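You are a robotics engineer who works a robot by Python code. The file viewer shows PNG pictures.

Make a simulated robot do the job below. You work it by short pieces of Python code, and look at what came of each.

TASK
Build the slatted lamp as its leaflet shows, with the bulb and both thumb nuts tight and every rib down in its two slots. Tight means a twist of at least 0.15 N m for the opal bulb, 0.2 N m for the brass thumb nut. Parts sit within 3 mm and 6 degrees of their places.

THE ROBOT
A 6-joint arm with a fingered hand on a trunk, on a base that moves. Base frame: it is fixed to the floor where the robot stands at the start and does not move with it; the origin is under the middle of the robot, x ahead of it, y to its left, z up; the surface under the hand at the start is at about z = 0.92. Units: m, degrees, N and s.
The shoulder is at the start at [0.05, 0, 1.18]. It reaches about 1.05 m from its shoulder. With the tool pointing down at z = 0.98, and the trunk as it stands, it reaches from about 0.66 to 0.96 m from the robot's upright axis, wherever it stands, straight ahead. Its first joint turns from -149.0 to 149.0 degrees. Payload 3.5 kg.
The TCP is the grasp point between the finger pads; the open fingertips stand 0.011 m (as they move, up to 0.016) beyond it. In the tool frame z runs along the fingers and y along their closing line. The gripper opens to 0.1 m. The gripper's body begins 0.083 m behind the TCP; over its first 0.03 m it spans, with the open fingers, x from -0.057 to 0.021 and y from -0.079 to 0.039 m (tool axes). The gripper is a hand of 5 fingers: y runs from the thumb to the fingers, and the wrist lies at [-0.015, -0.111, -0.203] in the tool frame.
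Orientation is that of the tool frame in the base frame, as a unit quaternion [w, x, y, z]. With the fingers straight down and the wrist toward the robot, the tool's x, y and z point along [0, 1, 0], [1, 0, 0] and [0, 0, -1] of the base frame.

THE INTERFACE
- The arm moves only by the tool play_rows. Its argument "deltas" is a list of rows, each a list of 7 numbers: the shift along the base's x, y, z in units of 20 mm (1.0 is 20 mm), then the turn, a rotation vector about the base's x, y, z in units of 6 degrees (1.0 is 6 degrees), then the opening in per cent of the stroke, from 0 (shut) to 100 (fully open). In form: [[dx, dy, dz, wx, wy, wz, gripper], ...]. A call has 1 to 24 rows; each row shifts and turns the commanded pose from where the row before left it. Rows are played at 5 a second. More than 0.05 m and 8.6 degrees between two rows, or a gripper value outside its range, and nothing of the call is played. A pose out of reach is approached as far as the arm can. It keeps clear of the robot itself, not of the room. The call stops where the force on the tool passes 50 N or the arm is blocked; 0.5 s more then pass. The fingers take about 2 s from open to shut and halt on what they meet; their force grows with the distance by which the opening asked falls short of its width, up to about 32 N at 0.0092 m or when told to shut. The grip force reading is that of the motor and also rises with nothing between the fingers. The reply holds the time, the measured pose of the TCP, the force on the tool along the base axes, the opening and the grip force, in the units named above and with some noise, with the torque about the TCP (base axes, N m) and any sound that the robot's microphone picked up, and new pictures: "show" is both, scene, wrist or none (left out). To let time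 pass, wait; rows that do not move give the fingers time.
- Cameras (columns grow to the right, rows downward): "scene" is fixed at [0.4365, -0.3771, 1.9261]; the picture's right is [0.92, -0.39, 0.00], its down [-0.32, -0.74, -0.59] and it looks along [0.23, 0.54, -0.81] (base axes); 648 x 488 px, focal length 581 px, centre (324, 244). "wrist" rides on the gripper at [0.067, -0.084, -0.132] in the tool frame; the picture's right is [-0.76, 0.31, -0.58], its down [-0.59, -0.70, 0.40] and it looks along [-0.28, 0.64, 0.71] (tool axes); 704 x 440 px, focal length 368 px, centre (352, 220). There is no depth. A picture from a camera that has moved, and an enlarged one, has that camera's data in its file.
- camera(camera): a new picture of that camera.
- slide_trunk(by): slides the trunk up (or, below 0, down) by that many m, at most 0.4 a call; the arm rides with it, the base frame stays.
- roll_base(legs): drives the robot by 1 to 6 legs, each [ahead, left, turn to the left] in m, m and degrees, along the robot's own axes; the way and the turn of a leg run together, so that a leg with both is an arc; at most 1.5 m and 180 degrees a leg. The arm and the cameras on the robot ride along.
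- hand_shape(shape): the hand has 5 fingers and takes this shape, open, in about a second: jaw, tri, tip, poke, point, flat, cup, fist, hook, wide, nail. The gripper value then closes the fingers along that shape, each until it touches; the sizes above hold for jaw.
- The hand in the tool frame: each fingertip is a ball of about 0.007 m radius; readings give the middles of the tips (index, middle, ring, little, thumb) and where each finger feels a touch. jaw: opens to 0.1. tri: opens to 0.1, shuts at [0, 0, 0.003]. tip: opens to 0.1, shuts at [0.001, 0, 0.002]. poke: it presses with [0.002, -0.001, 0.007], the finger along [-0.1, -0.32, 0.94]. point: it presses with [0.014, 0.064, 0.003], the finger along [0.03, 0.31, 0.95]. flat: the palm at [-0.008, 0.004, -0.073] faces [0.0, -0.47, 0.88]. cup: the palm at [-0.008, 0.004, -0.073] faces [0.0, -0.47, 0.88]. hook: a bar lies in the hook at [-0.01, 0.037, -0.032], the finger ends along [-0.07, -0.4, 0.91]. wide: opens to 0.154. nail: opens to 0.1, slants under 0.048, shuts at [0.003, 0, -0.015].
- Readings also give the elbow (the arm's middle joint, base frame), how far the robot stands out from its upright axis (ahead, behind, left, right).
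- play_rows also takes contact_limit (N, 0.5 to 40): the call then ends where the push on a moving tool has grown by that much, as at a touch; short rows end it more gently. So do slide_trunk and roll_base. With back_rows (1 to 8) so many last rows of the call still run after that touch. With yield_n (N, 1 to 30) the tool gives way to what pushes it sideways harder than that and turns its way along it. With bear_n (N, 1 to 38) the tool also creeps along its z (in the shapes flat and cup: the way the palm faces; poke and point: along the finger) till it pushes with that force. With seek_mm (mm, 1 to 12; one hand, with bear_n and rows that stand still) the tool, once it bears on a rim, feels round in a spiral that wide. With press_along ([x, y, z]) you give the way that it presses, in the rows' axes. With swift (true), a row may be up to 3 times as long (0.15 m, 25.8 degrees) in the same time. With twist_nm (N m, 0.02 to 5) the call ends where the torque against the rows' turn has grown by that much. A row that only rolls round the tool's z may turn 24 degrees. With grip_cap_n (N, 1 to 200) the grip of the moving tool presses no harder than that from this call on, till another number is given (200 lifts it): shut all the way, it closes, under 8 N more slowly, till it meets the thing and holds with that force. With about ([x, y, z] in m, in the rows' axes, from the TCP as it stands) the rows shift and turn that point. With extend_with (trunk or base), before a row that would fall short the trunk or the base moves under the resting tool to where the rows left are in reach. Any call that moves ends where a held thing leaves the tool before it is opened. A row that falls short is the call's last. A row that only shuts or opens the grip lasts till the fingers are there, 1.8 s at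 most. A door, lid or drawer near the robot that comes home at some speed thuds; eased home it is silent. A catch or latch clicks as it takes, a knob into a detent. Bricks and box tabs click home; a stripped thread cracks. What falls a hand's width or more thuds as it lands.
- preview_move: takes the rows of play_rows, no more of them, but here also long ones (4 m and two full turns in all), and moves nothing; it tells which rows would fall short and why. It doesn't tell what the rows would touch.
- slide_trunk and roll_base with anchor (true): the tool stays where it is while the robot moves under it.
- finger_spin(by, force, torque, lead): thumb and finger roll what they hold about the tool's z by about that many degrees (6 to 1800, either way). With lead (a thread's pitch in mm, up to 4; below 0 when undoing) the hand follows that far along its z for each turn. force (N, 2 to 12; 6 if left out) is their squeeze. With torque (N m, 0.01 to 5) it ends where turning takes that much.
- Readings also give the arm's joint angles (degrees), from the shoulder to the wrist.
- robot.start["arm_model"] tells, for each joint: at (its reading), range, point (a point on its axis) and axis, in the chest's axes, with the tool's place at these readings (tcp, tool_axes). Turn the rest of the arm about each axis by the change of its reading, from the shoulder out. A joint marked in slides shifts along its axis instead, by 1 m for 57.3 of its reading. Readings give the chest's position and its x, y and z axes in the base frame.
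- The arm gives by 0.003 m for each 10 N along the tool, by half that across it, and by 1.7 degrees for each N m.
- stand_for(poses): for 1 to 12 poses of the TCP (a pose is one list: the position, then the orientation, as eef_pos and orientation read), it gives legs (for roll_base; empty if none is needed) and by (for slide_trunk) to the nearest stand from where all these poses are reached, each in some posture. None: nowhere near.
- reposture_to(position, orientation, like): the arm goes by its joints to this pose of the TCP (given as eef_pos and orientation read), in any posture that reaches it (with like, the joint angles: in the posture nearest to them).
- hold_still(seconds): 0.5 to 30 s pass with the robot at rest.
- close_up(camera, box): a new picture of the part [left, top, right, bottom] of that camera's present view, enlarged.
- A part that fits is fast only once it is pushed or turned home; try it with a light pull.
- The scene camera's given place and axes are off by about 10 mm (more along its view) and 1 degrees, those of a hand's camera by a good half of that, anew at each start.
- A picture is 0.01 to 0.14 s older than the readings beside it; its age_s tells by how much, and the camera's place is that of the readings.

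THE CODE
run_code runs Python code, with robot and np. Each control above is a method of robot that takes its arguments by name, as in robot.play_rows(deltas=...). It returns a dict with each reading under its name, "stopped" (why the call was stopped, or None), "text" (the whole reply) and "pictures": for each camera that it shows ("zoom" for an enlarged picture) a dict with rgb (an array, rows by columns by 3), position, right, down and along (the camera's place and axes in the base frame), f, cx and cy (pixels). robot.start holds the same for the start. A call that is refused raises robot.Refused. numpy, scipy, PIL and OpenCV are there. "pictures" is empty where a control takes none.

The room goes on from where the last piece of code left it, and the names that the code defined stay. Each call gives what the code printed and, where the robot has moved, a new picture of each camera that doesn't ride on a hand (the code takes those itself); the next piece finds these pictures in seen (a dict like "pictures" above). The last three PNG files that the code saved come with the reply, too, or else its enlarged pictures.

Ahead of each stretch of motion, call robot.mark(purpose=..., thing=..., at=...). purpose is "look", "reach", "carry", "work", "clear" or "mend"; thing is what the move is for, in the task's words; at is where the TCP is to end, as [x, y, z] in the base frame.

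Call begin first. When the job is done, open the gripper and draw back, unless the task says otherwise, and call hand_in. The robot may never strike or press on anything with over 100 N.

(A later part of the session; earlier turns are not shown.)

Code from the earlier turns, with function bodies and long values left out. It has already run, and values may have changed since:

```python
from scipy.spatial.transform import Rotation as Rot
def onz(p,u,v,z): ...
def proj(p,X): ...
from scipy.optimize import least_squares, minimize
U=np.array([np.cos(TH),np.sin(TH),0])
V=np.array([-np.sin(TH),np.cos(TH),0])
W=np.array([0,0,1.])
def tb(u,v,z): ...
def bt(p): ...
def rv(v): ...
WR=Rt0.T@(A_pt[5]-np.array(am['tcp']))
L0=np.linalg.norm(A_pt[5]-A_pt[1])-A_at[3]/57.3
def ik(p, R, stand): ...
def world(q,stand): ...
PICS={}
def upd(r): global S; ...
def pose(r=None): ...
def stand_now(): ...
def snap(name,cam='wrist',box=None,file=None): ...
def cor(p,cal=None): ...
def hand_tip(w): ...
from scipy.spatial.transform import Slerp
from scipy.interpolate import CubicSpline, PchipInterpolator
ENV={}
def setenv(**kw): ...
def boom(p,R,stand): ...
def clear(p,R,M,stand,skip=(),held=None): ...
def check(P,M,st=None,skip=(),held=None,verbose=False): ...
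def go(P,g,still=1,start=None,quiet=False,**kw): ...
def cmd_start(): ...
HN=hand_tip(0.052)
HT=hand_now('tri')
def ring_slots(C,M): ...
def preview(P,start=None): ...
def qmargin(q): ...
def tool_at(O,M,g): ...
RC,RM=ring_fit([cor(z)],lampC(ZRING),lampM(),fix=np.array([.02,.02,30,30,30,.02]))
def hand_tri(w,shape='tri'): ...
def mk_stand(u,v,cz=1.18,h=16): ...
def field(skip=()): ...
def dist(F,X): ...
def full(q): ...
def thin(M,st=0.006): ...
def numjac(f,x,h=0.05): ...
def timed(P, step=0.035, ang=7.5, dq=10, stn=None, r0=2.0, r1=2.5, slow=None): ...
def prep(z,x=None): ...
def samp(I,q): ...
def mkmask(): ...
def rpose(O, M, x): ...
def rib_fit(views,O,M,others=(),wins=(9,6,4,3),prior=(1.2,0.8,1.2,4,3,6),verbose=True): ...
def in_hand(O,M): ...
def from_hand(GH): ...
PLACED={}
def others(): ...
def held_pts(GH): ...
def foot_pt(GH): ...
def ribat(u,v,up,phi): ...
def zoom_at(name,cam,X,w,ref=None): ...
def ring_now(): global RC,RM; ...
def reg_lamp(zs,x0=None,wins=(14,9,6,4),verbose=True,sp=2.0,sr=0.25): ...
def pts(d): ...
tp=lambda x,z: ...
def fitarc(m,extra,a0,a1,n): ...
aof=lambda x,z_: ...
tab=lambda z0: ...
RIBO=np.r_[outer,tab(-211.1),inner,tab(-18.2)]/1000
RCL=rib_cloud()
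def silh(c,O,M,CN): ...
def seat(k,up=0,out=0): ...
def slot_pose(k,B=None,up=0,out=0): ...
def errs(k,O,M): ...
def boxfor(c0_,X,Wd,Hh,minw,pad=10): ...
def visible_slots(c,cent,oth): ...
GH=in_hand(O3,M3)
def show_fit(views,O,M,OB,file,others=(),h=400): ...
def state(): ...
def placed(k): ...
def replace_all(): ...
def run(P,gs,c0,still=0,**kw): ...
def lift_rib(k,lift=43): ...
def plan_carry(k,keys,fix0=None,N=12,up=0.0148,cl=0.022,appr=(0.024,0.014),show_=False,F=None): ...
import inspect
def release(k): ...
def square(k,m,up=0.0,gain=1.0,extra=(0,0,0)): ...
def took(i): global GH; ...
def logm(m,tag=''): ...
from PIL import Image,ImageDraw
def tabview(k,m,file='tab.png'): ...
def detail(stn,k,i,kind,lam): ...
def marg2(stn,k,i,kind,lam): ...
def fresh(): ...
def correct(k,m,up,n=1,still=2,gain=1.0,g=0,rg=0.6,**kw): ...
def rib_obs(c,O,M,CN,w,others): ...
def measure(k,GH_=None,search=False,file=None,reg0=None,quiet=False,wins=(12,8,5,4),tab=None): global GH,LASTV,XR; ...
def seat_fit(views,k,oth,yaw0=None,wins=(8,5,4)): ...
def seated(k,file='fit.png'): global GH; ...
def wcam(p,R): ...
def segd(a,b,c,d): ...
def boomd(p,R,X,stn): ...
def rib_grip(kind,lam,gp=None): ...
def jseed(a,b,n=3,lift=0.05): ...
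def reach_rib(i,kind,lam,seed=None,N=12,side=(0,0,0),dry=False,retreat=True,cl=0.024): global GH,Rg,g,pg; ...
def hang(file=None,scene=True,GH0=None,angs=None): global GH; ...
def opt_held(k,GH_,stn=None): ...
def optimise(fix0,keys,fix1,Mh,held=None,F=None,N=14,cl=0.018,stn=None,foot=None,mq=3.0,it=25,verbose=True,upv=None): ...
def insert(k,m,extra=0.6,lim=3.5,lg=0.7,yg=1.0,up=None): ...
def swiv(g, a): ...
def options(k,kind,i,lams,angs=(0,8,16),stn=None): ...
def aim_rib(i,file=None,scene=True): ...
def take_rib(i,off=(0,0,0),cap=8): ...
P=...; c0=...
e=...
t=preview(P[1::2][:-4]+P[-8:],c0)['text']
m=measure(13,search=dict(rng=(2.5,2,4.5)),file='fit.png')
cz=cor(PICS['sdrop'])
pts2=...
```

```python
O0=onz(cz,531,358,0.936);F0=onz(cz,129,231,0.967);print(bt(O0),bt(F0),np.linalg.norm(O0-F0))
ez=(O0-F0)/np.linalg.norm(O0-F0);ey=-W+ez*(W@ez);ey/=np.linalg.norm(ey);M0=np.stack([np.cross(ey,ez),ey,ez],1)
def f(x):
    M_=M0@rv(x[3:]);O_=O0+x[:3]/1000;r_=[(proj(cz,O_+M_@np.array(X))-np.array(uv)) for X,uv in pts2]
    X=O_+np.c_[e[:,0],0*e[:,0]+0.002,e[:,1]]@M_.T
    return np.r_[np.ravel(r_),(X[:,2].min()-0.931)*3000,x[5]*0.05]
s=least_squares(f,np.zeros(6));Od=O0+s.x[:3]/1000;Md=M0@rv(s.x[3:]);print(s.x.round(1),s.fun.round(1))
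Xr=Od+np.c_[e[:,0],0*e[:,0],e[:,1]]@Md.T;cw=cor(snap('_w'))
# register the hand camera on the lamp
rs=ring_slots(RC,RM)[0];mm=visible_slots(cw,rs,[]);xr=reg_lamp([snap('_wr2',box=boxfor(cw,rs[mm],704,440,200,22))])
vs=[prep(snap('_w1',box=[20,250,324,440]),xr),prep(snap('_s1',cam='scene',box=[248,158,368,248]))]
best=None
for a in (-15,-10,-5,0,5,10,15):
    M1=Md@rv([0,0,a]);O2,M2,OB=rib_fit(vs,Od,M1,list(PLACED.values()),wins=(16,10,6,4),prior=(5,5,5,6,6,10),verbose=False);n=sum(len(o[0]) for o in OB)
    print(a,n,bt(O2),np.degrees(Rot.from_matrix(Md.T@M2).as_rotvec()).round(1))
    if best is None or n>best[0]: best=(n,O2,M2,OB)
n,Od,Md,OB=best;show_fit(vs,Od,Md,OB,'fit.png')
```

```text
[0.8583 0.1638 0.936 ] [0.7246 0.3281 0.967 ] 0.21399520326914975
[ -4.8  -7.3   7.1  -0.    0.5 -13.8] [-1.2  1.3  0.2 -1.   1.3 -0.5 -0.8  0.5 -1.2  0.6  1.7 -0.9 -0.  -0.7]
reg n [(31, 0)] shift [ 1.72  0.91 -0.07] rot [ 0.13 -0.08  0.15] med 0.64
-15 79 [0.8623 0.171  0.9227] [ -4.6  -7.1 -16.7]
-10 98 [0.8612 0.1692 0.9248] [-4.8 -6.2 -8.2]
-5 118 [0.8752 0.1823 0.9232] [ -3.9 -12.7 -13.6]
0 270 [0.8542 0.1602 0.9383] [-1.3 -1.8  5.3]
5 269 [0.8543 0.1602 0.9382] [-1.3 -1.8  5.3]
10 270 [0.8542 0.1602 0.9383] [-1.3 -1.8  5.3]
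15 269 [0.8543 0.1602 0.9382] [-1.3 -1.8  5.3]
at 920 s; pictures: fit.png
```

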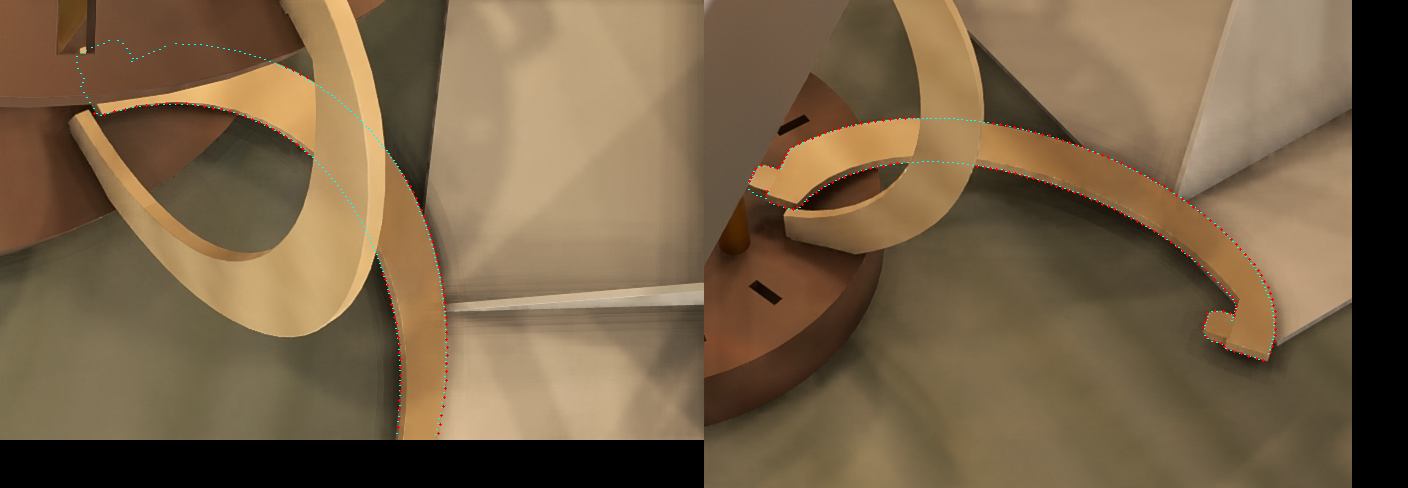

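```python
print('axes (table frame) x,y,z',[bt(Md[:,j]).round(3) for j in range(3)])
for p_ in RIBO[::3]: print((p_*1000).round(0),(bt(Od+Md@np.array([p_[0],0,p_[1]]))*1000).round(0))
vs2=[prep(snap('_w1',box=[20,180,436,440]),xr),prep(snap('_s1',cam='scene',box=[220,120,340,210]))]
O,M,OB,x=seat_fit(vs2,11,[]);show_fit(vs2,O,M,OB,'fit.png')
cen=RIBO_c=None
from matplotlib.path import Path as _P
```

```text
axes (table frame) x,y,z [array([-0.74 , -0.657,  0.142]), array([-0.22 ,  0.037, -0.975]), array([ 0.635, -0.753, -0.172])]
[0. 0.] [854. 160. 938.]
[-30.  -5.] [873. 183. 935.]
[-54. -22.] [880. 213. 934.]
[-71. -46.] [877. 242. 936.]
[-81. -72.] [869. 268. 939.]
[-86. -98.] [855. 291. 943.]
[ -86. -125.] [838. 311. 948.]
[ -79. -152.] [816. 327. 953.]
[ -67. -178.] [791. 338. 959.]
[ -47. -200.] [762. 342. 966.]
[ -16. -211.] [732. 330. 972.]
[  -3. -221.] [717. 329. 976.]
[   0. -211.] [720. 319. 975.]
[ -18. -193.] [745. 318. 969.]
[ -41. -176.] [773. 319. 963.]
[ -55. -153.] [798. 311. 957.]
[ -61. -129.] [818. 298. 952.]
[ -63. -106.] [834. 281. 948.]
[-61. -83.] [847. 262. 944.]
[-54. -59.] [857. 240. 941.]
[-40. -34.] [863. 212. 938.]
[-16. -18.] [854. 184. 939.]
[ -3. -28.] [839. 183. 943.]
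[  0. -18.] [843. 174. 941.]
seat k=11: yaw -2.0 up -0.1 in -0.0 side -0.2 inliers 250/341
Traceback (most recent call last):
  File "code317", line 6, in <module>
    from matplotlib.path import Path as _P
ModuleNotFoundError: No module named 'matplotlib'
at 920 s; pictures: fit.png
```

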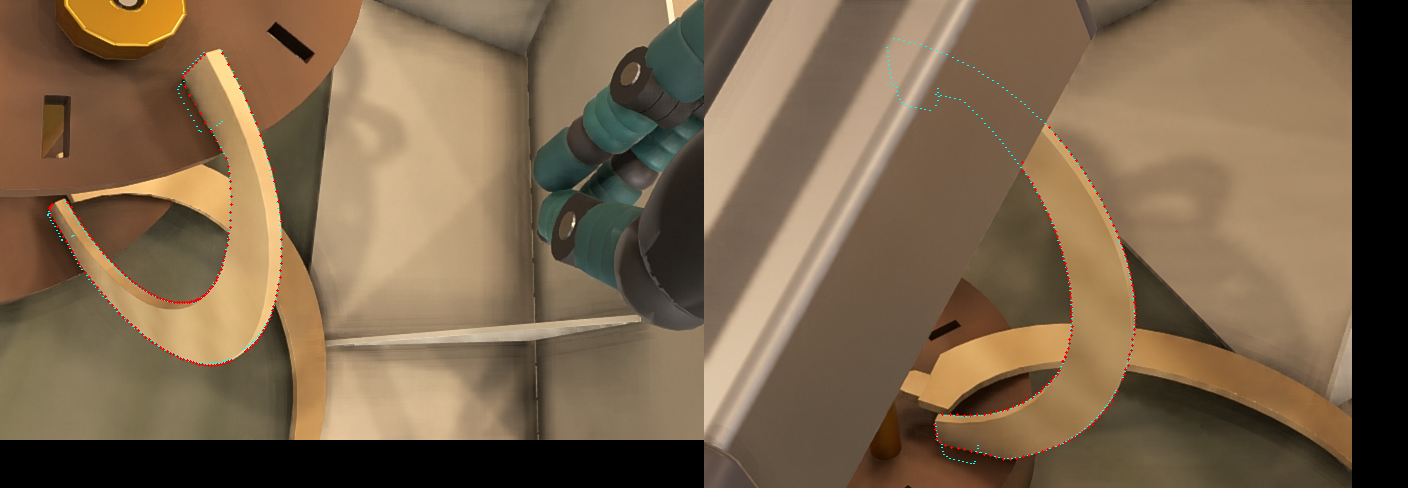

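```python
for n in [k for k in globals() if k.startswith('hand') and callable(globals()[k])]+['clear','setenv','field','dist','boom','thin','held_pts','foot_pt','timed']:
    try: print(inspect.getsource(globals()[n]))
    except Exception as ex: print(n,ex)
for k in ('sticks','holder','pegs','mat','rack','counter'):
    T_=np.array([bt(x) for x in ENV[k].data[::3]]);print(k,T_.min(0),T_.max(0))
print(HT.shape if hasattr(HT,'shape') else HT, HN.shape if hasattr(HN,'shape') else HN)
z=snap('_z',cam='scene',box=[270,230,430,400],file='z.png')
```

```text
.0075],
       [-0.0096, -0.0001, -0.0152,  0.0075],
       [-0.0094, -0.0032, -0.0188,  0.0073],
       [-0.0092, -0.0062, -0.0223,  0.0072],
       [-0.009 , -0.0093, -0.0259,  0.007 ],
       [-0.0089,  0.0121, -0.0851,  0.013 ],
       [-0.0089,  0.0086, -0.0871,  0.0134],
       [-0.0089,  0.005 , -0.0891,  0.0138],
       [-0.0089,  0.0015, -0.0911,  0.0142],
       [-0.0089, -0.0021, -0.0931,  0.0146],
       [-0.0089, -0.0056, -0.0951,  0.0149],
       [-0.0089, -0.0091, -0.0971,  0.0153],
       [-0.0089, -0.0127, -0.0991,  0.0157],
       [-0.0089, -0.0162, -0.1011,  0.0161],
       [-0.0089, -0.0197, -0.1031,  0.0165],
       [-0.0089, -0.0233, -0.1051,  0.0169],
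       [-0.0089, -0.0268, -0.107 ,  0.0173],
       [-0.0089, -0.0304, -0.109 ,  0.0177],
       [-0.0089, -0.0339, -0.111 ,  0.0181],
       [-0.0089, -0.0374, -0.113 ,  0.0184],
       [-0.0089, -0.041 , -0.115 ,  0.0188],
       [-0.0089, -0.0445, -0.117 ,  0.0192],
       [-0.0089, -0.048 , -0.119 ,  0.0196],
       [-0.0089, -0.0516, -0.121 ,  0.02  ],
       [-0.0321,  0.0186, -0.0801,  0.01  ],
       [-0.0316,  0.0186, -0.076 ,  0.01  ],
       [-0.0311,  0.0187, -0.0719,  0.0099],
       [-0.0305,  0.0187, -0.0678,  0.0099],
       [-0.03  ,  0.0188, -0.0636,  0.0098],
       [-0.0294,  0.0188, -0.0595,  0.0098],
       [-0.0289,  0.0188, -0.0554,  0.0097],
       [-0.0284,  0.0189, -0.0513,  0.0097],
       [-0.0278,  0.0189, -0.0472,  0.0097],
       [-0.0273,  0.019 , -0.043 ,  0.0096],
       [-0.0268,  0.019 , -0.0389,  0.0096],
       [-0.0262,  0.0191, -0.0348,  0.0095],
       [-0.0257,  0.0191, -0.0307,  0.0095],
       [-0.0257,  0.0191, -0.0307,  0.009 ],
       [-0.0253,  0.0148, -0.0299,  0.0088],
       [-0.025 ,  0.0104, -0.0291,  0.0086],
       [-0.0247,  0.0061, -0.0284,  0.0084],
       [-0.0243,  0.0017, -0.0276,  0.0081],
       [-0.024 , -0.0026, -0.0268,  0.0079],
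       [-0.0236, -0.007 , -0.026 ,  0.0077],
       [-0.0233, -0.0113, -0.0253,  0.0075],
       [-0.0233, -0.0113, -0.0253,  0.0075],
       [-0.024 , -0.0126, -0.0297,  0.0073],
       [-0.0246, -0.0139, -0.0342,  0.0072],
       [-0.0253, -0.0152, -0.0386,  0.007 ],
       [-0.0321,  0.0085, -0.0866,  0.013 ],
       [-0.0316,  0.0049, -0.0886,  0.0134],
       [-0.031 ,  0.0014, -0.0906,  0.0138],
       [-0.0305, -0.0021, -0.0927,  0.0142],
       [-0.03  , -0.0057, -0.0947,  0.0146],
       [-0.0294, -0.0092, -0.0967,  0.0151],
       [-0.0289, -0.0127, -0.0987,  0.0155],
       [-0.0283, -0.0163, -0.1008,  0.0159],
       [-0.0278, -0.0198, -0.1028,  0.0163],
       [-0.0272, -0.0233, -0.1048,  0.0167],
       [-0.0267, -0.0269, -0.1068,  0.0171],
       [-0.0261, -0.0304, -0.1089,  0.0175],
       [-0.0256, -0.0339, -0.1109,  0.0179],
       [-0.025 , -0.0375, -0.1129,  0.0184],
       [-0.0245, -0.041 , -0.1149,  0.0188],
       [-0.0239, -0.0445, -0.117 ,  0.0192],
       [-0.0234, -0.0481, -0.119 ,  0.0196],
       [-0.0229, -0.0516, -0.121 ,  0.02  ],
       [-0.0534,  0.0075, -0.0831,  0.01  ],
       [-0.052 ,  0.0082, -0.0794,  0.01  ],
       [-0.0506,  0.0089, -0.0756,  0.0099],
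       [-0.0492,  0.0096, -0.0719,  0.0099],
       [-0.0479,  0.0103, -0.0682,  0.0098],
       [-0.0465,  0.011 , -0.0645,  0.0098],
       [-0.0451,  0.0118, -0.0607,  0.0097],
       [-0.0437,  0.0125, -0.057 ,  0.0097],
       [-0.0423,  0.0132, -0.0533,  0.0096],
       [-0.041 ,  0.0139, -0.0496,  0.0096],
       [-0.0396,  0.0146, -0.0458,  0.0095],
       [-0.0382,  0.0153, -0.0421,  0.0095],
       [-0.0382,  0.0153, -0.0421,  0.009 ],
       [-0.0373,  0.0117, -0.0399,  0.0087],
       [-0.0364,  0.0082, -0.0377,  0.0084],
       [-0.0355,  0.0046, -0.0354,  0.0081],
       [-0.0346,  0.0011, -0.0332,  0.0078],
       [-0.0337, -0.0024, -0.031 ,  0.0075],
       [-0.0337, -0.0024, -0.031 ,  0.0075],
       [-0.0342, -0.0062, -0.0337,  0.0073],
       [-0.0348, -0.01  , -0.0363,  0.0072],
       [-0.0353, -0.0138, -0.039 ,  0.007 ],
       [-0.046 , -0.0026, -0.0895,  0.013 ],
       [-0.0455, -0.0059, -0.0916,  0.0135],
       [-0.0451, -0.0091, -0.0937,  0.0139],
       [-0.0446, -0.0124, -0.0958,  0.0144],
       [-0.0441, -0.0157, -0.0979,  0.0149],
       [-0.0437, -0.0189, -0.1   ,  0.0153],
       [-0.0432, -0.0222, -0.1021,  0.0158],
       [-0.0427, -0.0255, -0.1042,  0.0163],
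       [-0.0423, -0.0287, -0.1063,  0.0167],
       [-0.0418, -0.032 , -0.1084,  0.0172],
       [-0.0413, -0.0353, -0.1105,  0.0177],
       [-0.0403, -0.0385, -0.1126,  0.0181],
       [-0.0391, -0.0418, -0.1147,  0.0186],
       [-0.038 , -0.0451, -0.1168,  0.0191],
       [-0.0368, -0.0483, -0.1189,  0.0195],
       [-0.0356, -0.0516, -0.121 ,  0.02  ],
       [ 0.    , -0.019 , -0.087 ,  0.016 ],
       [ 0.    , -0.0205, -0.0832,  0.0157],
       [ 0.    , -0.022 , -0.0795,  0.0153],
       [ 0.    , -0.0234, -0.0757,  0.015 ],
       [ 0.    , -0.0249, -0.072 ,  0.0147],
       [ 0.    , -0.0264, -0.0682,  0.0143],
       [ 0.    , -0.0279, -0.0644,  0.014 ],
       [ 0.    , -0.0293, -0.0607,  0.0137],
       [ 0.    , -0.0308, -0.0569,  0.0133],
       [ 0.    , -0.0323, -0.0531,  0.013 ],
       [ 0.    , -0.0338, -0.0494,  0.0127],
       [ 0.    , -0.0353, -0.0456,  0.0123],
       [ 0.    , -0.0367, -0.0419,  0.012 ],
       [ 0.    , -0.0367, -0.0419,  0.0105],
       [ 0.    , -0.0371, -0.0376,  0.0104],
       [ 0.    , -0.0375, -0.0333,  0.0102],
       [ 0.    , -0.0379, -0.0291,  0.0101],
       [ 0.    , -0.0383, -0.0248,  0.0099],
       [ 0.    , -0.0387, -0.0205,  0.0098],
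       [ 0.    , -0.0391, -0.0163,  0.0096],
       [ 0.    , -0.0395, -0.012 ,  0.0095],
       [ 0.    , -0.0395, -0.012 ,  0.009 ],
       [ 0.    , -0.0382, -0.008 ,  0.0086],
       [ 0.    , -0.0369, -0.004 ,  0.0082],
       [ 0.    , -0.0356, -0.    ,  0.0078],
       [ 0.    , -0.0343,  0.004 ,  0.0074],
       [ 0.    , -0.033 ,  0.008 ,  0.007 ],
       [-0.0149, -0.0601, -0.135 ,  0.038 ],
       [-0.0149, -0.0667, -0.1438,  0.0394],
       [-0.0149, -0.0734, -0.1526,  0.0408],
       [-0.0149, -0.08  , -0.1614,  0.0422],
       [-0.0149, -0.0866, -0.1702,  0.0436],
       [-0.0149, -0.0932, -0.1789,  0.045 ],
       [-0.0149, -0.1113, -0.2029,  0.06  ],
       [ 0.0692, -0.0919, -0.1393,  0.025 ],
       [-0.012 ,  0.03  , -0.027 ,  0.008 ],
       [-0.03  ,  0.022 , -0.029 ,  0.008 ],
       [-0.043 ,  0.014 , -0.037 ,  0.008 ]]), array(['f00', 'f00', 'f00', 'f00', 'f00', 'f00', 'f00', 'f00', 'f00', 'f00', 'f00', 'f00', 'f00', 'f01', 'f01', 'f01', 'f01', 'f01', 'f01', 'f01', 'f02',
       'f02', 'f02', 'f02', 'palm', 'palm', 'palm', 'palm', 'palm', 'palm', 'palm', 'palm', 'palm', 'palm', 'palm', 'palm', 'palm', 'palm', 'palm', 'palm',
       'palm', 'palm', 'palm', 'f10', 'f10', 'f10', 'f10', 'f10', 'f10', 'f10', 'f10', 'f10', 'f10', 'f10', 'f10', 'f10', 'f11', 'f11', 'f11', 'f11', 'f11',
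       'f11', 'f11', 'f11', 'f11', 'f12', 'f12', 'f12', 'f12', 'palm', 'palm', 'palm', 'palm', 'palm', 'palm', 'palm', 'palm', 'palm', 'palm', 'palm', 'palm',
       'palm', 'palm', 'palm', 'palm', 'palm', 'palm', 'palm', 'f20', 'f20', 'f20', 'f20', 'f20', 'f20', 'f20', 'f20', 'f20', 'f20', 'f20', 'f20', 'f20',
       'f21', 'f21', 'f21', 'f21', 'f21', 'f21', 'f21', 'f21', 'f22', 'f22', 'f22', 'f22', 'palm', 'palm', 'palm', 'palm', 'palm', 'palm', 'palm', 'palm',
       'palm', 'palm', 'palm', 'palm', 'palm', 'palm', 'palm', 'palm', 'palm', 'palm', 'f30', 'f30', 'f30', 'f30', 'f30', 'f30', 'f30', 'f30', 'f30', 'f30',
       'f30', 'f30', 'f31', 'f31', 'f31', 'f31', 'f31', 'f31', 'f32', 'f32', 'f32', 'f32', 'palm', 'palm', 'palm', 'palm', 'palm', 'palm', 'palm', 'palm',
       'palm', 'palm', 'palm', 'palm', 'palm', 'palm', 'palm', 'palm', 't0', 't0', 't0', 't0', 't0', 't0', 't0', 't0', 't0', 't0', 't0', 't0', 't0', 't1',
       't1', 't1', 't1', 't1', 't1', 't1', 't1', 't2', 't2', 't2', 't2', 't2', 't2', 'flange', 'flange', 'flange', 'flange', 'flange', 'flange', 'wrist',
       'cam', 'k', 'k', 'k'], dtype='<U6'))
at 920 s; pictures: z.png
```

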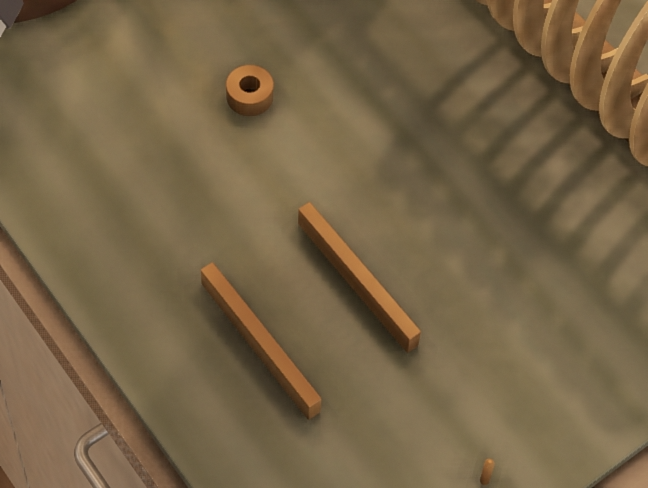

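```python
for k in ('sticks','holder','pegs','mat','rack','counter'):
    T_=np.array([bt(x) for x in ENV[k].data[::3]]);print(k,T_.min(0),T_.max(0))
for nm in ('HT','HN'):
    H_,L_=globals()[nm];print(nm,[ (l,(H_[L_==l][-1]*1000).round(0).tolist()) for l in ('f00','f01','f02','f10','f11','f12','f20','f21','f22','f30','f32','t0','t1','t2')])
print(L0,WR)
```

```text
sticks [ 0.63  -0.115  0.93 ] [0.73  0.015 0.947]
holder [0.7334 0.0994 0.93  ] [0.76   0.1266 0.965 ]
pegs [ 0.606 -0.21   0.93 ] [ 0.702 -0.204  0.955]
mat [ 0.543 -0.243  0.925] [1.068 0.61  0.931]
rack [ 0.94  -0.245  0.925] [0.974 0.168 1.156]
counter [ 0.52 -0.72  0.88] [1.64  1.2   0.925]
HT [('f00', [9.0, 35.0, -32.0, 10.0]), ('f01', [8.0, 30.0, -7.0, 8.0]), ('f02', [9.0, 22.0, 4.0, 7.0]), ('f10', [-10.0, 44.0, -34.0, 10.0]), ('f11', [-10.0, 34.0, -3.0, 8.0]), ('f12', [-9.0, 22.0, 4.0, 7.0]), ('f20', [-27.0, 17.0, -30.0, 10.0]), ('f21', [-23.0, -14.0, -28.0, 8.0]), ('f22', [-24.0, -16.0, -42.0, 7.0]), ('f30', [-40.0, 8.0, -40.0, 10.0]), ('f32', [-33.0, -16.0, -51.0, 7.0]), ('t0', [0.0, -39.0, -43.0, 12.0]), ('t1', [0.0, -37.0, -13.0, 10.0]), ('t2', [0.0, -24.0, 3.0, 7.0])]
HN [('f00', [5.0, 31.0, -32.0, 10.0]), ('f01', [2.0, 33.0, -6.0, 8.0]), ('f02', [1.0, 33.0, 8.0, 7.0]), ('f10', [-10.0, 29.0, -29.0, 10.0]), ('f11', [-10.0, -0.0, -15.0, 8.0]), ('f12', [-9.0, -9.0, -26.0, 7.0]), ('f20', [-26.0, 19.0, -31.0, 10.0]), ('f21', [-23.0, -11.0, -25.0, 8.0]), ('f22', [-25.0, -15.0, -39.0, 7.0]), ('f30', [-38.0, 15.0, -42.0, 10.0]), ('f32', [-35.0, -14.0, -39.0, 7.0]), ('t0', [0.0, -37.0, -42.0, 12.0]), ('t1', [0.0, -39.0, -12.0, 10.0]), ('t2', [0.0, -33.0, 8.0, 7.0])]
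0.48004995432932634 [-0.0149 -0.1113 -0.2029]
at 920 s; pictures: none, as the robot has not moved
```

```python
outer=RIBO[:30];inner=RIBO[37:64][::-1]
def seg_near(P_,q):
    a=P_[:-1];b=P_[1:];t=np.clip(((q-a)*(b-a)).sum(1)/((b-a)**2).sum(1),0,1);X=a+(b-a)*t[:,None];i=np.linalg.norm(X-q,axis=1).argmin();return X[i]
def edge_grip(a,b,tau,depth=0.0):
    # thumb on a, finger on b (rib x,z); hand from the rib's -y side; returns the tool pose in the rib's frame
    a3=np.array([a[0],0,a[1]]);b3=np.array([b[0],0,b[1]]);ey=(b3-a3)/np.linalg.norm(b3-a3);ez=rv(ey*tau)@np.array([0,1.,0]);R_=np.stack([np.cross(ey,ez),ey,ez],1)
    return (a3+b3)/2-ez*(0.004-depth),R_
stn=stand_now();res=[]
for j in range(1,len(inner)-1,2):
    b=inner[j];a=seg_near(outer,b);w=np.linalg.norm(a-b)
    for side,(A_,B_) in (('out',(a,b)),('in',(b,a))):
        for tau in range(-60,61,15):
            g_=edge_grip(A_,B_,tau);p_,R_=tool_at(Od,Md,g_);cl=clear(p_,R_,hand_tip(w+0.008),stn,('mat','counter'),None);q=ik(p_,R_,stn)[0]
            res.append((cl[0],(b*1000).round(0).tolist(),side,tau,cl[1:],round(qmargin(q),1),q.round(0).tolist()))
res.sort(key=lambda r:-r[0])
for r_ in res[:25]: print(r_)
```

```text
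(-0.0006, [-51.0, -161.0], 'in', 0, ('L11', 'cam'), np.float64(29.5), [-12.0, 86.0, 0.0, 12.0, 34.0, -70.0, -48.0])
(-0.0042, [-27.0, -18.0], 'in', 0, ('leaflet', 'f02'), np.float64(31.6), [-12.0, 86.0, 0.0, 11.0, -21.0, -72.0, 52.0])
(-0.0042, [-27.0, -18.0], 'in', 15, ('leaflet', 'f02'), np.float64(35.2), [-9.0, 85.0, 0.0, 9.0, -12.0, -61.0, 55.0])
(-0.0043, [-9.0, -197.0], 'in', 30, ('L11', 't1'), np.float64(21.5), [-8.0, 82.0, 0.0, 14.0, 53.0, -90.0, -42.0])
(-0.0046, [-27.0, -18.0], 'in', 30, ('leaflet', 'f02'), np.float64(27.0), [-6.0, 83.0, 0.0, 7.0, -2.0, -48.0, 56.0])
(-0.0046, [-9.0, -197.0], 'in', 45, ('L11', 't2'), np.float64(14.3), [-7.0, 79.0, 0.0, 15.0, 62.0, -97.0, -35.0])
(-0.0048, [-50.0, -50.0], 'in', 0, ('leaflet', 'f02'), np.float64(33.0), [-11.0, 86.0, 0.0, 11.0, -3.0, -61.0, 18.0])
(-0.005, [-27.0, -18.0], 'in', 45, ('leaflet', 'f02'), np.float64(20.5), [-3.0, 79.0, 0.0, 5.0, 11.0, -35.0, 53.0])
(-0.005, [-27.0, -188.0], 'in', 0, ('base', 't2'), np.float64(-1.0), [-12.0, 86.0, 0.0, 13.0, 43.0, -86.0, -74.0])
(-0.0051, [-27.0, -18.0], 'in', 60, ('leaflet', 'f02'), np.float64(10.2), [-2.0, 74.0, 0.0, 4.0, 35.0, -22.0, 39.0])
(-0.0051, [-57.0, -67.0], 'in', 0, ('leaflet', 'f02'), np.float64(32.5), [-11.0, 86.0, 0.0, 11.0, 3.0, -60.0, 8.0])
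(-0.0052, [-40.0, -34.0], 'in', 45, ('leaflet', 'f02'), np.float64(27.3), [-1.0, 79.0, 0.0, 7.0, 33.0, -40.0, 25.0])
(-0.0052, [-50.0, -50.0], 'in', 15, ('leaflet', 'f02'), np.float64(36.0), [-6.0, 85.0, 0.0, 10.0, 13.0, -56.0, 15.0])
(-0.0052, [-50.0, -50.0], 'in', 30, ('leaflet', 'f02'), np.float64(37.8), [-2.0, 82.0, 0.0, 9.0, 30.0, -53.0, 10.0])
(-0.0054, [-40.0, -34.0], 'in', 0, ('leaflet', 'f02'), np.float64(32.5), [-12.0, 86.0, 0.0, 11.0, -14.0, -66.0, 37.0])
(-0.0054, [-41.0, -176.0], 'in', 0, ('base', 'f02'), np.float64(17.9), [-12.0, 86.0, 0.0, 12.0, 38.0, -75.0, -57.0])
(-0.0055, [-40.0, -34.0], 'in', 30, ('leaflet', 'f02'), np.float64(31.3), [-4.0, 82.0, 0.0, 8.0, 14.0, -48.0, 33.0])
(-0.0056, [-40.0, -34.0], 'in', 15, ('leaflet', 'f02'), np.float64(36.9), [-8.0, 85.0, 0.0, 9.0, -1.0, -57.0, 37.0])
(-0.0063, [-40.0, -34.0], 'in', 60, ('leaflet', 'f21'), np.float64(22.5), [1.0, 74.0, 0.0, 6.0, 58.0, -34.0, 11.0])
(-0.0067, [-57.0, -67.0], 'in', 30, ('leaflet', 'f01'), np.float64(34.3), [-2.0, 82.0, 0.0, 10.0, 36.0, -57.0, 0.0])
(-0.0068, [-50.0, -50.0], 'in', 45, ('leaflet', 'f31'), np.float64(36.8), [1.0, 79.0, 0.0, 9.0, 48.0, -51.0, 3.0])
(-0.0069, [-61.0, -83.0], 'in', 0, ('leaflet', 'f20'), np.float64(32.1), [-11.0, 86.0, 0.0, 11.0, 8.0, -59.0, 0.0])
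(-0.0076, [-61.0, -83.0], 'in', 15, ('leaflet', 'f10'), np.float64(31.9), [-7.0, 85.0, 0.0, 11.0, 24.0, -59.0, -3.0])
(-0.0081, [-63.0, -98.0], 'in', 15, ('leaflet', 'f20'), np.float64(30.2), [-7.0, 84.0, 0.0, 11.0, 28.0, -62.0, -11.0])
(-0.0086, [-57.0, -67.0], 'in', 15, ('leaflet', 'f00'), np.float64(33.8), [-6.0, 85.0, 0.0, 11.0, 19.0, -58.0, 5.0])
at 920 s; pictures: none, as the robot has not moved
```

```python
setenv(fallen=Od+RCL@Md.T)
def edge_grip(a,b,tau,zz=0.0058):
    a3=np.array([a[0],0,a[1]]);b3=np.array([b[0],0,b[1]]);ey=(b3-a3)/np.linalg.norm(b3-a3);ez=rv(ey*tau)@np.array([0,1.,0]);R_=np.stack([np.cross(ey,ez),ey,ez],1)
    return (a3+b3)/2-ez*zz,R_
for tau in (-20,-10,0,10,20,30):
    g_=edge_grip((0.007,-0.012),(-0.0225,-0.026),tau);p_,R_=tool_at(Od,Md,g_);q=ik(p_,R_,stn)[0]
    print(tau,bt(p_),bt(R_[:,2]).round(2),clear(p_,R_,hand_tip(0.028),stn,('mat','counter','fallen'),None),clear(p_,R_,hand_tip(0.028),stn,('fallen',),None),round(qmargin(q),1),q.round(0))
# rests
cz2=cor(PICS['_z']);Sx=[bt(onz(cz2,*uv,0.945)) for uv in ((208,270),(313,405),(306,209),(412,338))];print(np.round(Sx,4))
print(bt(onz(cz2,313,420,0.931)),bt(onz(cz2,313,411,0.945)))
A_=0.5*(RIBO[:,0]*np.roll(RIBO[:,1],-1)-np.roll(RIBO[:,0],-1)*RIBO[:,1]);COM=((RIBO+np.roll(RIBO,-1,0))*A_[:,None]).sum(0)/3/A_.sum();print('area',A_.sum(),'com',COM)
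```

```text
-20 [0.8474 0.1802 0.9462] [ 0.1  -0.1  -0.99] (-0.0021, 'leaflet', 'f02') (-0.0021, 'leaflet', 'f02') 31.9 [ -3.  85.   0.   8.  24. -59. -58.]
-10 [0.8483 0.1798 0.9462] [-0.06 -0.03 -1.  ] (-0.0018, 'leaflet', 'f02') (-0.0018, 'leaflet', 'f02') 26.5 [ -1.  85.   0.  10.  29. -66. -57.]
0 [0.8492 0.1794 0.9461] [-0.22  0.04 -0.97] (-0.0222, 'rib4', 'wrist') (-0.0222, 'rib4', 'wrist') 21.9 [  1.  85.   0.  11.  35. -74. -54.]
10 [0.8501 0.179  0.9458] [-0.37  0.11 -0.92] (-0.0542, 'rib4', 'wrist') (-0.0542, 'rib4', 'wrist') 19.9 [  3.  84.   0.  13.  40. -80. -51.]
20 [0.8509 0.1786 0.9453] [-0.51  0.17 -0.84] (-0.0489, 'rib5', 'wrist') (-0.0489, 'rib5', 'wrist') 18.9 [  4.  83.   0.  14.  45. -87. -48.]
30 [0.8516 0.1783 0.9447] [-0.64  0.23 -0.74] (-0.0414, 'rib5', 'boom') (-0.0414, 'rib5', 'boom') 13.1 [  6.  81.   0.  16.  51. -92. -44.]
[[ 0.6381  0.0069  0.945 ]
 [ 0.6381 -0.1104  0.945 ]
 [ 0.7189  0.0077  0.945 ]
 [ 0.7178 -0.1096  0.945 ]]
[ 0.6362 -0.1137  0.931 ] [ 0.6357 -0.1136  0.945 ]
area 0.005878686320608962 com [-0.0511 -0.1103]
at 920 s; pictures: none, as the robot has not moved
```

```python
z=snap('_z2',cam='scene',box=[330,190,370,230]);c=cor(z);im=Image.fromarray(np.asarray(z['rgb']));dr=ImageDraw.Draw(im)
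for uv in ((458,236),(537,350),(380,192),(292,105)): print(bt(onz(cz,*uv,0.934)))
for X in ((0.007,-0.012),(-0.0225,-0.026),(0.0116,-0.0125),(-0.026,-0.0305)):
    C_=Od+Md@np.array([X[0],0,X[1]]);print(bt(C_))
    for a in range(0,360,12):
        q=proj(c,C_+0.007*(Md[:,0]*np.cos(np.radians(a))+Md[:,2]*np.sin(np.radians(a))));dr.ellipse([q[0]-1,q[1]-1,q[0]+1,q[1]+1],fill=(0,255,255))
im.save('z.png')
T_=np.array([bt(x) for x in ENV['leaflet'].data]);m_=(T_[:,2]<0.945)&(T_[:,1]<0.22);print(T_[m_].min(0),np.unique(T_[m_&(T_[:,0]<0.87),2].round(3)))
```

```text
[0.8773 0.2532 0.934 ]
[0.8649 0.1675 0.934 ]
[0.8616 0.3024 0.934 ]
[0.8588 0.3833 0.934 ]
[0.8414 0.1646 0.9413]
[0.8544 0.1946 0.9395]
[0.8377 0.162  0.9421]
[0.8541 0.2002 0.9398]
[0.858 0.168 0.93 ] [0.93  0.934]
at 920 s; pictures: z.png
```

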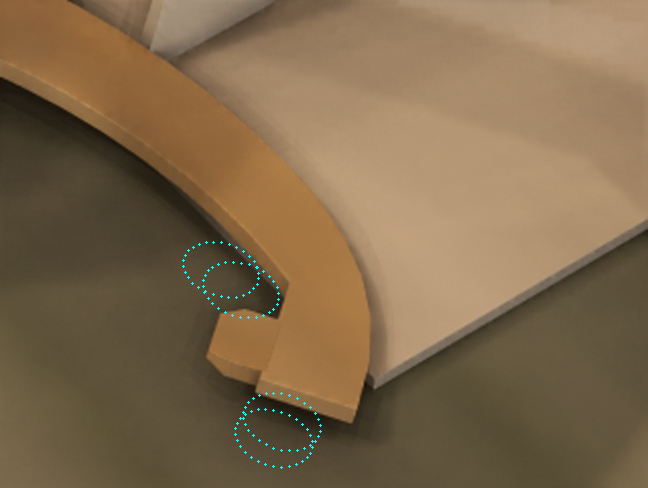

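```python
G1=edge_grip((0.007,-0.012),(-0.0225,-0.026),-20)
def flatM(az,tilt=0):  # belly azimuth (table), ends lowered by tilt
    x_=-(U*np.cos(np.radians(az))+V*np.sin(np.radians(az)));M_=np.stack([x_,-W,np.cross(x_,-W)],1);return M_@rv([0,0,tilt])
def rest_pose(az,tilt,vb,zb=0.948,ub=0.678):
    M_=flatM(az,tilt);return tb(ub,vb,zb)-M_@np.array([-0.058,0,-0.110]),M_
G2=edge_grip((-0.0865-0.007,-0.110),(-0.0629+0.007,-0.110),0,zz=0.003)
for az in (60,75,90,105):
  for vb in (-0.03,-0.06):
    O_,M_=rest_pose(az,8,vb);p_,R_=tool_at(O_,M_,G1);q=ik(p_,R_,stn)[0];a=clear(p_,R_,hand_tip(0.03),stn,('mat','counter','fallen'),None)
    O2,M2=rest_pose(az,14,vb);p2,R2=tool_at(O2,M2,G2);q2=ik(p2,R2,stn)[0];b=clear(p2,R2,hand_tri(0.04),stn,('mat','counter','fallen'),None)
    print(az,vb,bt(p_),round(qmargin(q),1),a,'| 2nd',round(qmargin(q2),1),q2.round(0),b)
for k in (7,8,9):
  for v in (-0.124,-0.2,-0.3):
    s_=mk_stand(0.165,v,1.209);p2,R2=tool_at(*seat(k),G2);q2=ik(p2,R2,s_)[0];print(k,v,round(qmargin(q2),1),q2.round(0),clear(p2,R2,hand_tri(0.04),s_,('fallen',),None))
```

```text
60 -0.03 [ 0.7296 -0.1191  0.9463] -2.2 (-0.0056, 'sticks', 'f02') | 2nd 7.3 [  -1.   87.    0.    2.  -16. -103.  135.] (0.0014, 'sticks', 'f11')
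60 -0.06 [ 0.7296 -0.1491  0.9463] 0.1 (0.002, 'sticks', 'f02') | 2nd 5.5 [   2.   87.    0.    1.  -17. -102.  132.] (0.0013, 'sticks', 'f11')
75 -0.03 [ 0.7509 -0.1027  0.9463] 10.1 (0.0066, 'sticks', 'f01') | 2nd 3.3 [ -2.  87.   0.   1. -19. -99. 122.] (0.0056, 'sticks', 'f11')
75 -0.06 [ 0.7509 -0.1327  0.9463] 12.1 (0.0065, 'sticks', 'f01') | 2nd 1.4 [  1.  87.   0.   0. -20. -98. 119.] (0.0055, 'sticks', 'f11')
90 -0.03 [ 0.7672 -0.0814  0.9463] 20.3 (0.0153, 'sticks', 'f01') | 2nd -1.1 [ -3.  86.   0.  -0. -22. -94. 108.] (0.011, 'sticks', 'f11')
90 -0.06 [ 0.7672 -0.1114  0.9463] 18.1 (0.0152, 'sticks', 'f01') | 2nd -3.0 [  1.  86.   0.  -1. -22. -92. 105.] (0.0109, 'sticks', 'f11')
105 -0.03 [ 0.7775 -0.0565  0.9463] 11.8 (0.02, 'sticks', 'f01') | 2nd -5.6 [ -3.  86.   0.  -1. -23. -88.  94.] (0.0131, 'sticks', 'f01')
105 -0.06 [ 0.7775 -0.0865  0.9463] 9.9 (0.02, 'sticks', 'f01') | 2nd -7.6 [  1.  86.   0.  -2. -23. -86.  91.] (0.0131, 'sticks', 'f01')
7 -0.124 -16.1 [-11.  67.   0.  -4. 107. -55. -29.] (0.0561, 'mat', 'wrist')
7 -0.2 -7.5 [-21.  69.   0.  -2. 112. -47. -30.] (0.0561, 'mat', 'wrist')
7 -0.3 6.8 [-30.  71.   0.   2. 116. -37. -32.] (0.0561, 'mat', 'wrist')
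8 -0.124 9.7 [ -1.  72.   0.   2.  91. -88. -18.] (0.0444, 'sticks', 'wrist')
8 -0.2 15.7 [ -9.  73.   0.   4.  93. -80. -18.] (0.0444, 'sticks', 'wrist')
8 -0.3 26.5 [-18.  74.   0.   7.  95. -72. -17.] (0.0444, 'sticks', 'wrist')
9 -0.124 1.5 [  -0.   76.    0.   10.   84. -114.  -16.] (-0.0077, 'rib4', 'wrist')
9 -0.2 7.5 [  -7.   76.    0.   12.   86. -107.  -15.] (-0.0077, 'rib4', 'wrist')
9 -0.3 14.7 [ -14.   77.    0.   14.   88. -100.  -13.] (-0.0077, 'rib4', 'wrist')
at 920 s; pictures: none, as the robot has not moved
```

```python
def optimise(fix0,keys,fix1,Mh,held=None,F=None,N=14,cl=0.018,stn=None,foot=None,mq=3.0,it=25,verbose=True,upv=None,tw=0.22):
    stn=stn or stand_now();sel=[0,1,3,4,5,6];Q0=np.array([ik(*P_,stn)[0][sel] for P_ in fix0]);Q1=np.array([ik(*P_,stn)[0][sel] for P_ in fix1])
    K=[fix0[-1]]+list(keys)+[fix1[0]];Qk=np.array([ik(*P_,stn)[0][sel] for P_ in K])
    T=np.r_[0,np.cumsum([np.linalg.norm(b[0]-a[0])/0.04+abs(qb-qa)[3:].max()/12 for a,b,qa,qb in zip(K,K[1:],Qk,Qk[1:])])]
    x0=PchipInterpolator(T,Qk)(np.linspace(0,T[-1],N+2)[1:-1]);H=thin(Mh);H=H if held is None else np.r_[H,np.c_[held,np.zeros(len(held))]]
    if upv is None: upv=(GH[1][2] if held is not None else np.zeros(3))
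    foot=np.zeros(3) if foot is None else foot;cache={}
    def feat(q):
        k=q.tobytes()
        if k not in cache:
            p,R=world(full(q),stn);B=boom(p,R,stn)[-14:];d=np.r_[dist(F,p+H[:,:3]@R.T)-H[:,3],dist(F,B[:,:3])-B[:,3]]
            pen=np.maximum(0,cl-d);cache[k]=(np.r_[p/0.03,(p+R@foot)/0.05,q[3:]/12],np.sqrt((pen**2).sum()+1e-12)/0.002,d.min(),max(0,mq-qmargin(full(q)))*1.5,(R@upv)[:2]/tw)
        return cache[k]
    n0,n1=len(Q0),len(Q1)
    def f(x):
        Q=np.r_[Q0,x.reshape(-1,6),Q1];Fe=[feat(q) for q in Q];Y=np.array([a[0] for a in Fe]);Qm=(Q[n0-1:-n1]+Q[n0:len(Q)-n1+1])/2;Fm=[feat(q) for q in Qm]
        mid=np.array([a[1] for a in Fm]);mid[[0,-1]]*=0.3
        return np.r_[np.diff(Y,axis=0).ravel()*0.6,np.diff(Y,2,axis=0).ravel()*1.5,[a[1] for a in Fe[n0:-n1]],mid,[a[3] for a in Fe[n0:-n1]],[a[3] for a in Fm],np.ravel([a[4] for a in Fe[n0:-n1]])]
    s=least_squares(f,x0.ravel(),max_nfev=it,x_scale=np.tile([2,2,1.5,5,5,5],N),diff_step=None,jac=lambda x:numjac(f,x))
    Q=np.r_[Q0,s.x.reshape(-1,6),Q1]
    if verbose: print('opt cost',round(s.cost,1),'clear mm',[int(feat(q)[2]*1000) for q in Q])
    return [world(full(q),stn) for q in Q],Q,s.cost
def footat(u,v,z,az,tilt=0):
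    M_=flatM(az,tilt);return tb(u,v,z)-M_@np.array([0,0,-0.205]),M_
def plan_out(Od,Md,G,first=True):
    env0=ENV.pop('fallen',None);F=field();p_,R_=tool_at(Od,Md,G)
    fix0=[(p_,R_),(p_+W*0.006,R_),(p_+W*0.012+tb(-0.002,-0.001,0),R_)] if first else [(p_,R_)]
    keys=[tool_at(*footat(*a),G) for a in ((0.752,0.295,0.985,22),(0.785,0.245,0.98,8),(0.75,0.15,0.982,20),(0.66,0.02,0.975,50))]
    Oe,Me=rest_pose(82,6,-0.035,zb=0.950);pe,Re=tool_at(Oe,Me,G);Ou,Mu=rest_pose(80,2,-0.03,zb=0.968)
    Pw,Q,cst=optimise(fix0,keys,[tool_at(Ou,Mu,G),(pe,Re)],hand_tip(0.018),held_pts(G),F,N=14,foot=foot_pt(G),cl=0.014,upv=G[1][1],tw=0.15,it=40)
    P=timed(Pw,step=0.02,ang=5,dq=8,r0=3,r1=3);Qs,Cl=check(P,hand_tip(0.018),held=held_pts(G));print([round(qmargin(q)) for q in Qs]);print([(int(c[0]*1000),c[1]) for c in Cl])
    for p1,R1 in P[::3]:
        M_=R1@G[1].T;print(bt(p1),'az',round(np.degrees(np.arctan2(*bt(-M_[:,0])[[1,0]]))),'foot',bt(p1+R1@foot_pt(G)),'n',bt(M_[:,1]).round(2))
    if env0 is not None: ENV['fallen']=env0
    return P
Pout=plan_out(Od,Md,G1)
```

```text
opt cost 10.7 clear mm [0, 2, 5, 14, 13, 14, 14, 13, 18, 22, 26, 13, 16, 22, 36, 33, 27, 17, 0]
n 28 qmin [  -3.4   81.9    0.7    4.7  -89.9 -132.3] qmax [ 30.2  87.8   8.   46.9 -40.1 -35.5] dq 7.6 clear (0.0015, 'leaflet', 'held') at 0
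[32, 31, 27, 22, 19, 16, 13, 11, 9, 7, 6, 5, 4, 3, 3, 3, 3, 3, 4, 5, 6, 7, 8, 10, 12, 14, 15, 15]
[(1, 'leaflet'), (7, 'leaflet'), (11, 'slA'), (16, 'leaflet'), (16, 'L11'), (15, 'L11'), (15, 'leaflet'), (15, 'L11'), (14, 'rib4'), (15, 'rib4'), (18, 'rib5'), (22, 'rib5'), (24, 'rib6'), (25, 'holder'), (13, 'holder'), (14, 'holder'), (16, 'holder'), (17, 'holder'), (28, 'holder'), (39, 'sticks'), (35, 'sticks'), (34, 'sticks'), (32, 'sticks'), (28, 'sticks'), (21, 'sticks'), (11, 'sticks'), (3, 'sticks'), (1, 'sticks')]
[0.8474 0.1801 0.9489] az 42 foot [0.72   0.3333 0.978 ] n [-0.22  0.04 -0.97]
[0.8373 0.1633 0.9758] az 34 foot [0.7289 0.3317 0.9968] n [-0.13  0.07 -0.99]
[0.8401 0.1196 0.98  ] az 21 foot [0.7681 0.3075 0.986 ] n [ 0.02  0.07 -1.  ]
[0.8347 0.063  0.9719] az 17 foot [0.7777 0.2561 0.97  ] n [ 0.05  0.03 -1.  ]
[0.8217 0.0074 0.9769] az 23 foot [0.7458 0.1937 0.9721] n [ 0.01  0.01 -1.  ]
[ 0.8051 -0.0342  0.9868] az 35 foot [0.6904 0.1312 0.9823] n [-0.01 -0.   -1.  ]
[ 0.7873 -0.062   0.9911] az 50 foot [0.6351 0.0696 0.9855] n [-0.01 -0.01 -1.  ]
[ 0.7709 -0.0812  0.9898] az 64 foot [0.5907 0.0084 0.9837] n [-0.   -0.01 -1.  ]
[ 0.7575 -0.095   0.9751] az 78 foot [ 0.5609 -0.0521  0.9697] n [ 0.01  0.02 -1.  ]
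[ 0.7592 -0.0984  0.9497] az 82 foot [ 0.5603 -0.0677  0.9445] n [ 0.01  0.1  -0.99]
at 920 s; pictures: none, as the robot has not moved
```

```python
p,R=pose();print(clear(p,R,hand_tip(0.1),stn,(),None))
G1o=edge_grip((0.0116,-0.0125),(-0.026,-0.0305),-20,zz=0.0064);pg,Rg=tool_at(Od,Md,G1o)
F=field();c0=cmd_start()
Pw,Q,cst=optimise([c0],[(tb(0.825,0.19,1.16),Slerp([0,1],Rot.from_matrix([R,Rg]))(0.5).as_matrix())],[(pg+W*0.05+tb(-0.004,-0.004,0),Rg),(pg+W*0.022,Rg)],hand_tip(0.05),F=F,N=8,cl=0.025)
P=timed(Pw,step=0.035,ang=7,dq=9,r1=3);Qs,Cl=check(P,hand_tip(0.05));print([(int(c[0]*1000),c[1],c[2]) for c in Cl]);Qs,Cl2=check(P[:5],hand_tip(0.1))
t=preview(P,c0)['text'];print(t[:40]);assert 'every row' in t and min(c[0] for c in Cl[:-2])>0.012 and min(c[0] for c in Cl2)>0.012
robot.mark(purpose='mend',thing='rib',at=list(map(float,pg)))
r=upd(robot.hand_shape(shape='tip'));print(r['stopped'],r['width'])
r=go(P,27.5,still=2,start=cmd_start(),grip_cap_n=8);print(np.array(S['fingertips'])*1000)
wf=snap('_w',file='w.png')
```

```text
(0.0639, 'leaflet', 'f02')
opt cost 2.2 clear mm [66, 57, 44, 38, 33, 27, 33, 42, 51, 43, 17]
n 11 qmin [-11.7  87.2   7.1  17.4 -71.5 -57.4] qmax [ -3.  108.4   8.4  23.3 -60.5 -40.7] dq 2.9 clear (0.0125, 'fallen', 'f02') at 10
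[(62, 'L11', 't2'), (56, 'leaflet', 'k'), (40, 'leaflet', 'k'), (36, 'leaflet', 'f30'), (28, 'leaflet', 'f30'), (33, 'leaflet', 'f30'), (44, 'leaflet', 'f30'), (52, 'L11', 'palm'), (33, 'fallen', 'f02'), (17, 'fallen', 'f02'), (12, 'fallen', 'f02')]
n 5 qmin [-11.7  99.7   7.2  17.4 -71.5 -49.4] qmax [ -6.3 108.4   8.4  20.4 -68.6 -40.7] dq 2.5 clear (0.0284, 'leaflet', 'f30') at 4
every row is in reach
fingertips at the 
None 0.0979
t 924.1 stop None at [0.8455 0.1804 0.9679] err mm [ 0.2 -1.3 -0.9] deg [-0.23 -0.04 -0.34] F [-0.1  0.2  0.4] w 0.029 gf 0.0
[[ -0.1  19.8   4.4]
 [ -9.2 -12.4 -32.3]
 [-22.4 -17.2 -41.6]
 [-33.7 -16.4 -48.9]
 [ -0.1 -22.3   3.2]]
at 924 s; pictures: scene, w.png
```

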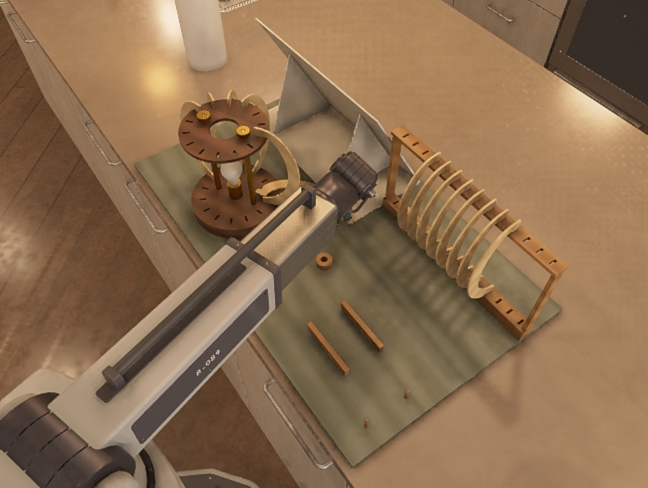

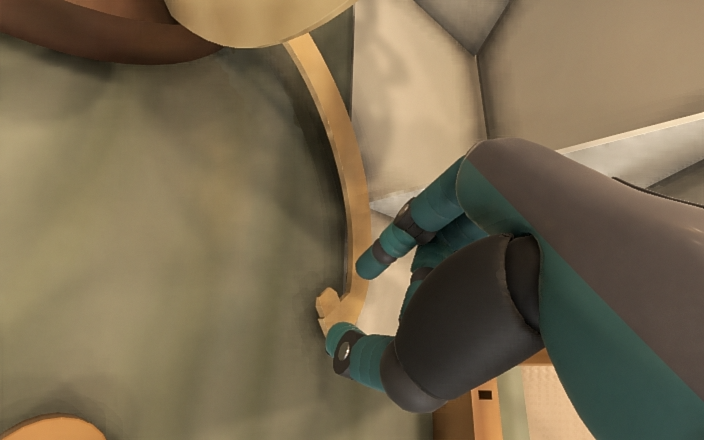

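```python
vs=[prep(snap('_w1',box=[270,220,430,320+0])),prep(snap('_w2',box=[120,20,632,340]))]
vs[0]=prep(snap('_w1',box=[270,250,430,350]))
O2,M2,OB=rib_fit(vs,Od,Md,list(PLACED.values()),wins=(16,10,6,4),prior=(2,1.5,2,1,1,1.5));print('shift',(bt(O2-Od)*1000).round(1))
p,R=pose();ft=np.array(S['fingertips'])[[0,4]];X=p+ft@R.T;print('tips in rib frame now',((X-O2)@M2*1000).round(1))
Xl=X-W*0.0;h=((Xl-O2)@M2[:,1])/(W@M2[:,1]);Xl=X-np.outer(h,W);print('drop',(h*1000).round(1),'land',((Xl-O2)@M2*1000).round(1))
show_fit(vs,O2,M2,OB,'fit.png')
```

```text
rib fit n [34, 118] med 0.29 x [ 5.97 -4.23 -2.45  0.71  0.15  0.04]
shift [-5.1 -2.2  5.5]
tips in rib frame now [[-27.1 -18.1 -30.2]
 [ 11.1 -19.1 -12.5]]
drop [18.5 19.6] land [[-29.7   0.  -27.2]
 [  8.3  -0.   -9.4]]
at 924 s; pictures: fit.png
```

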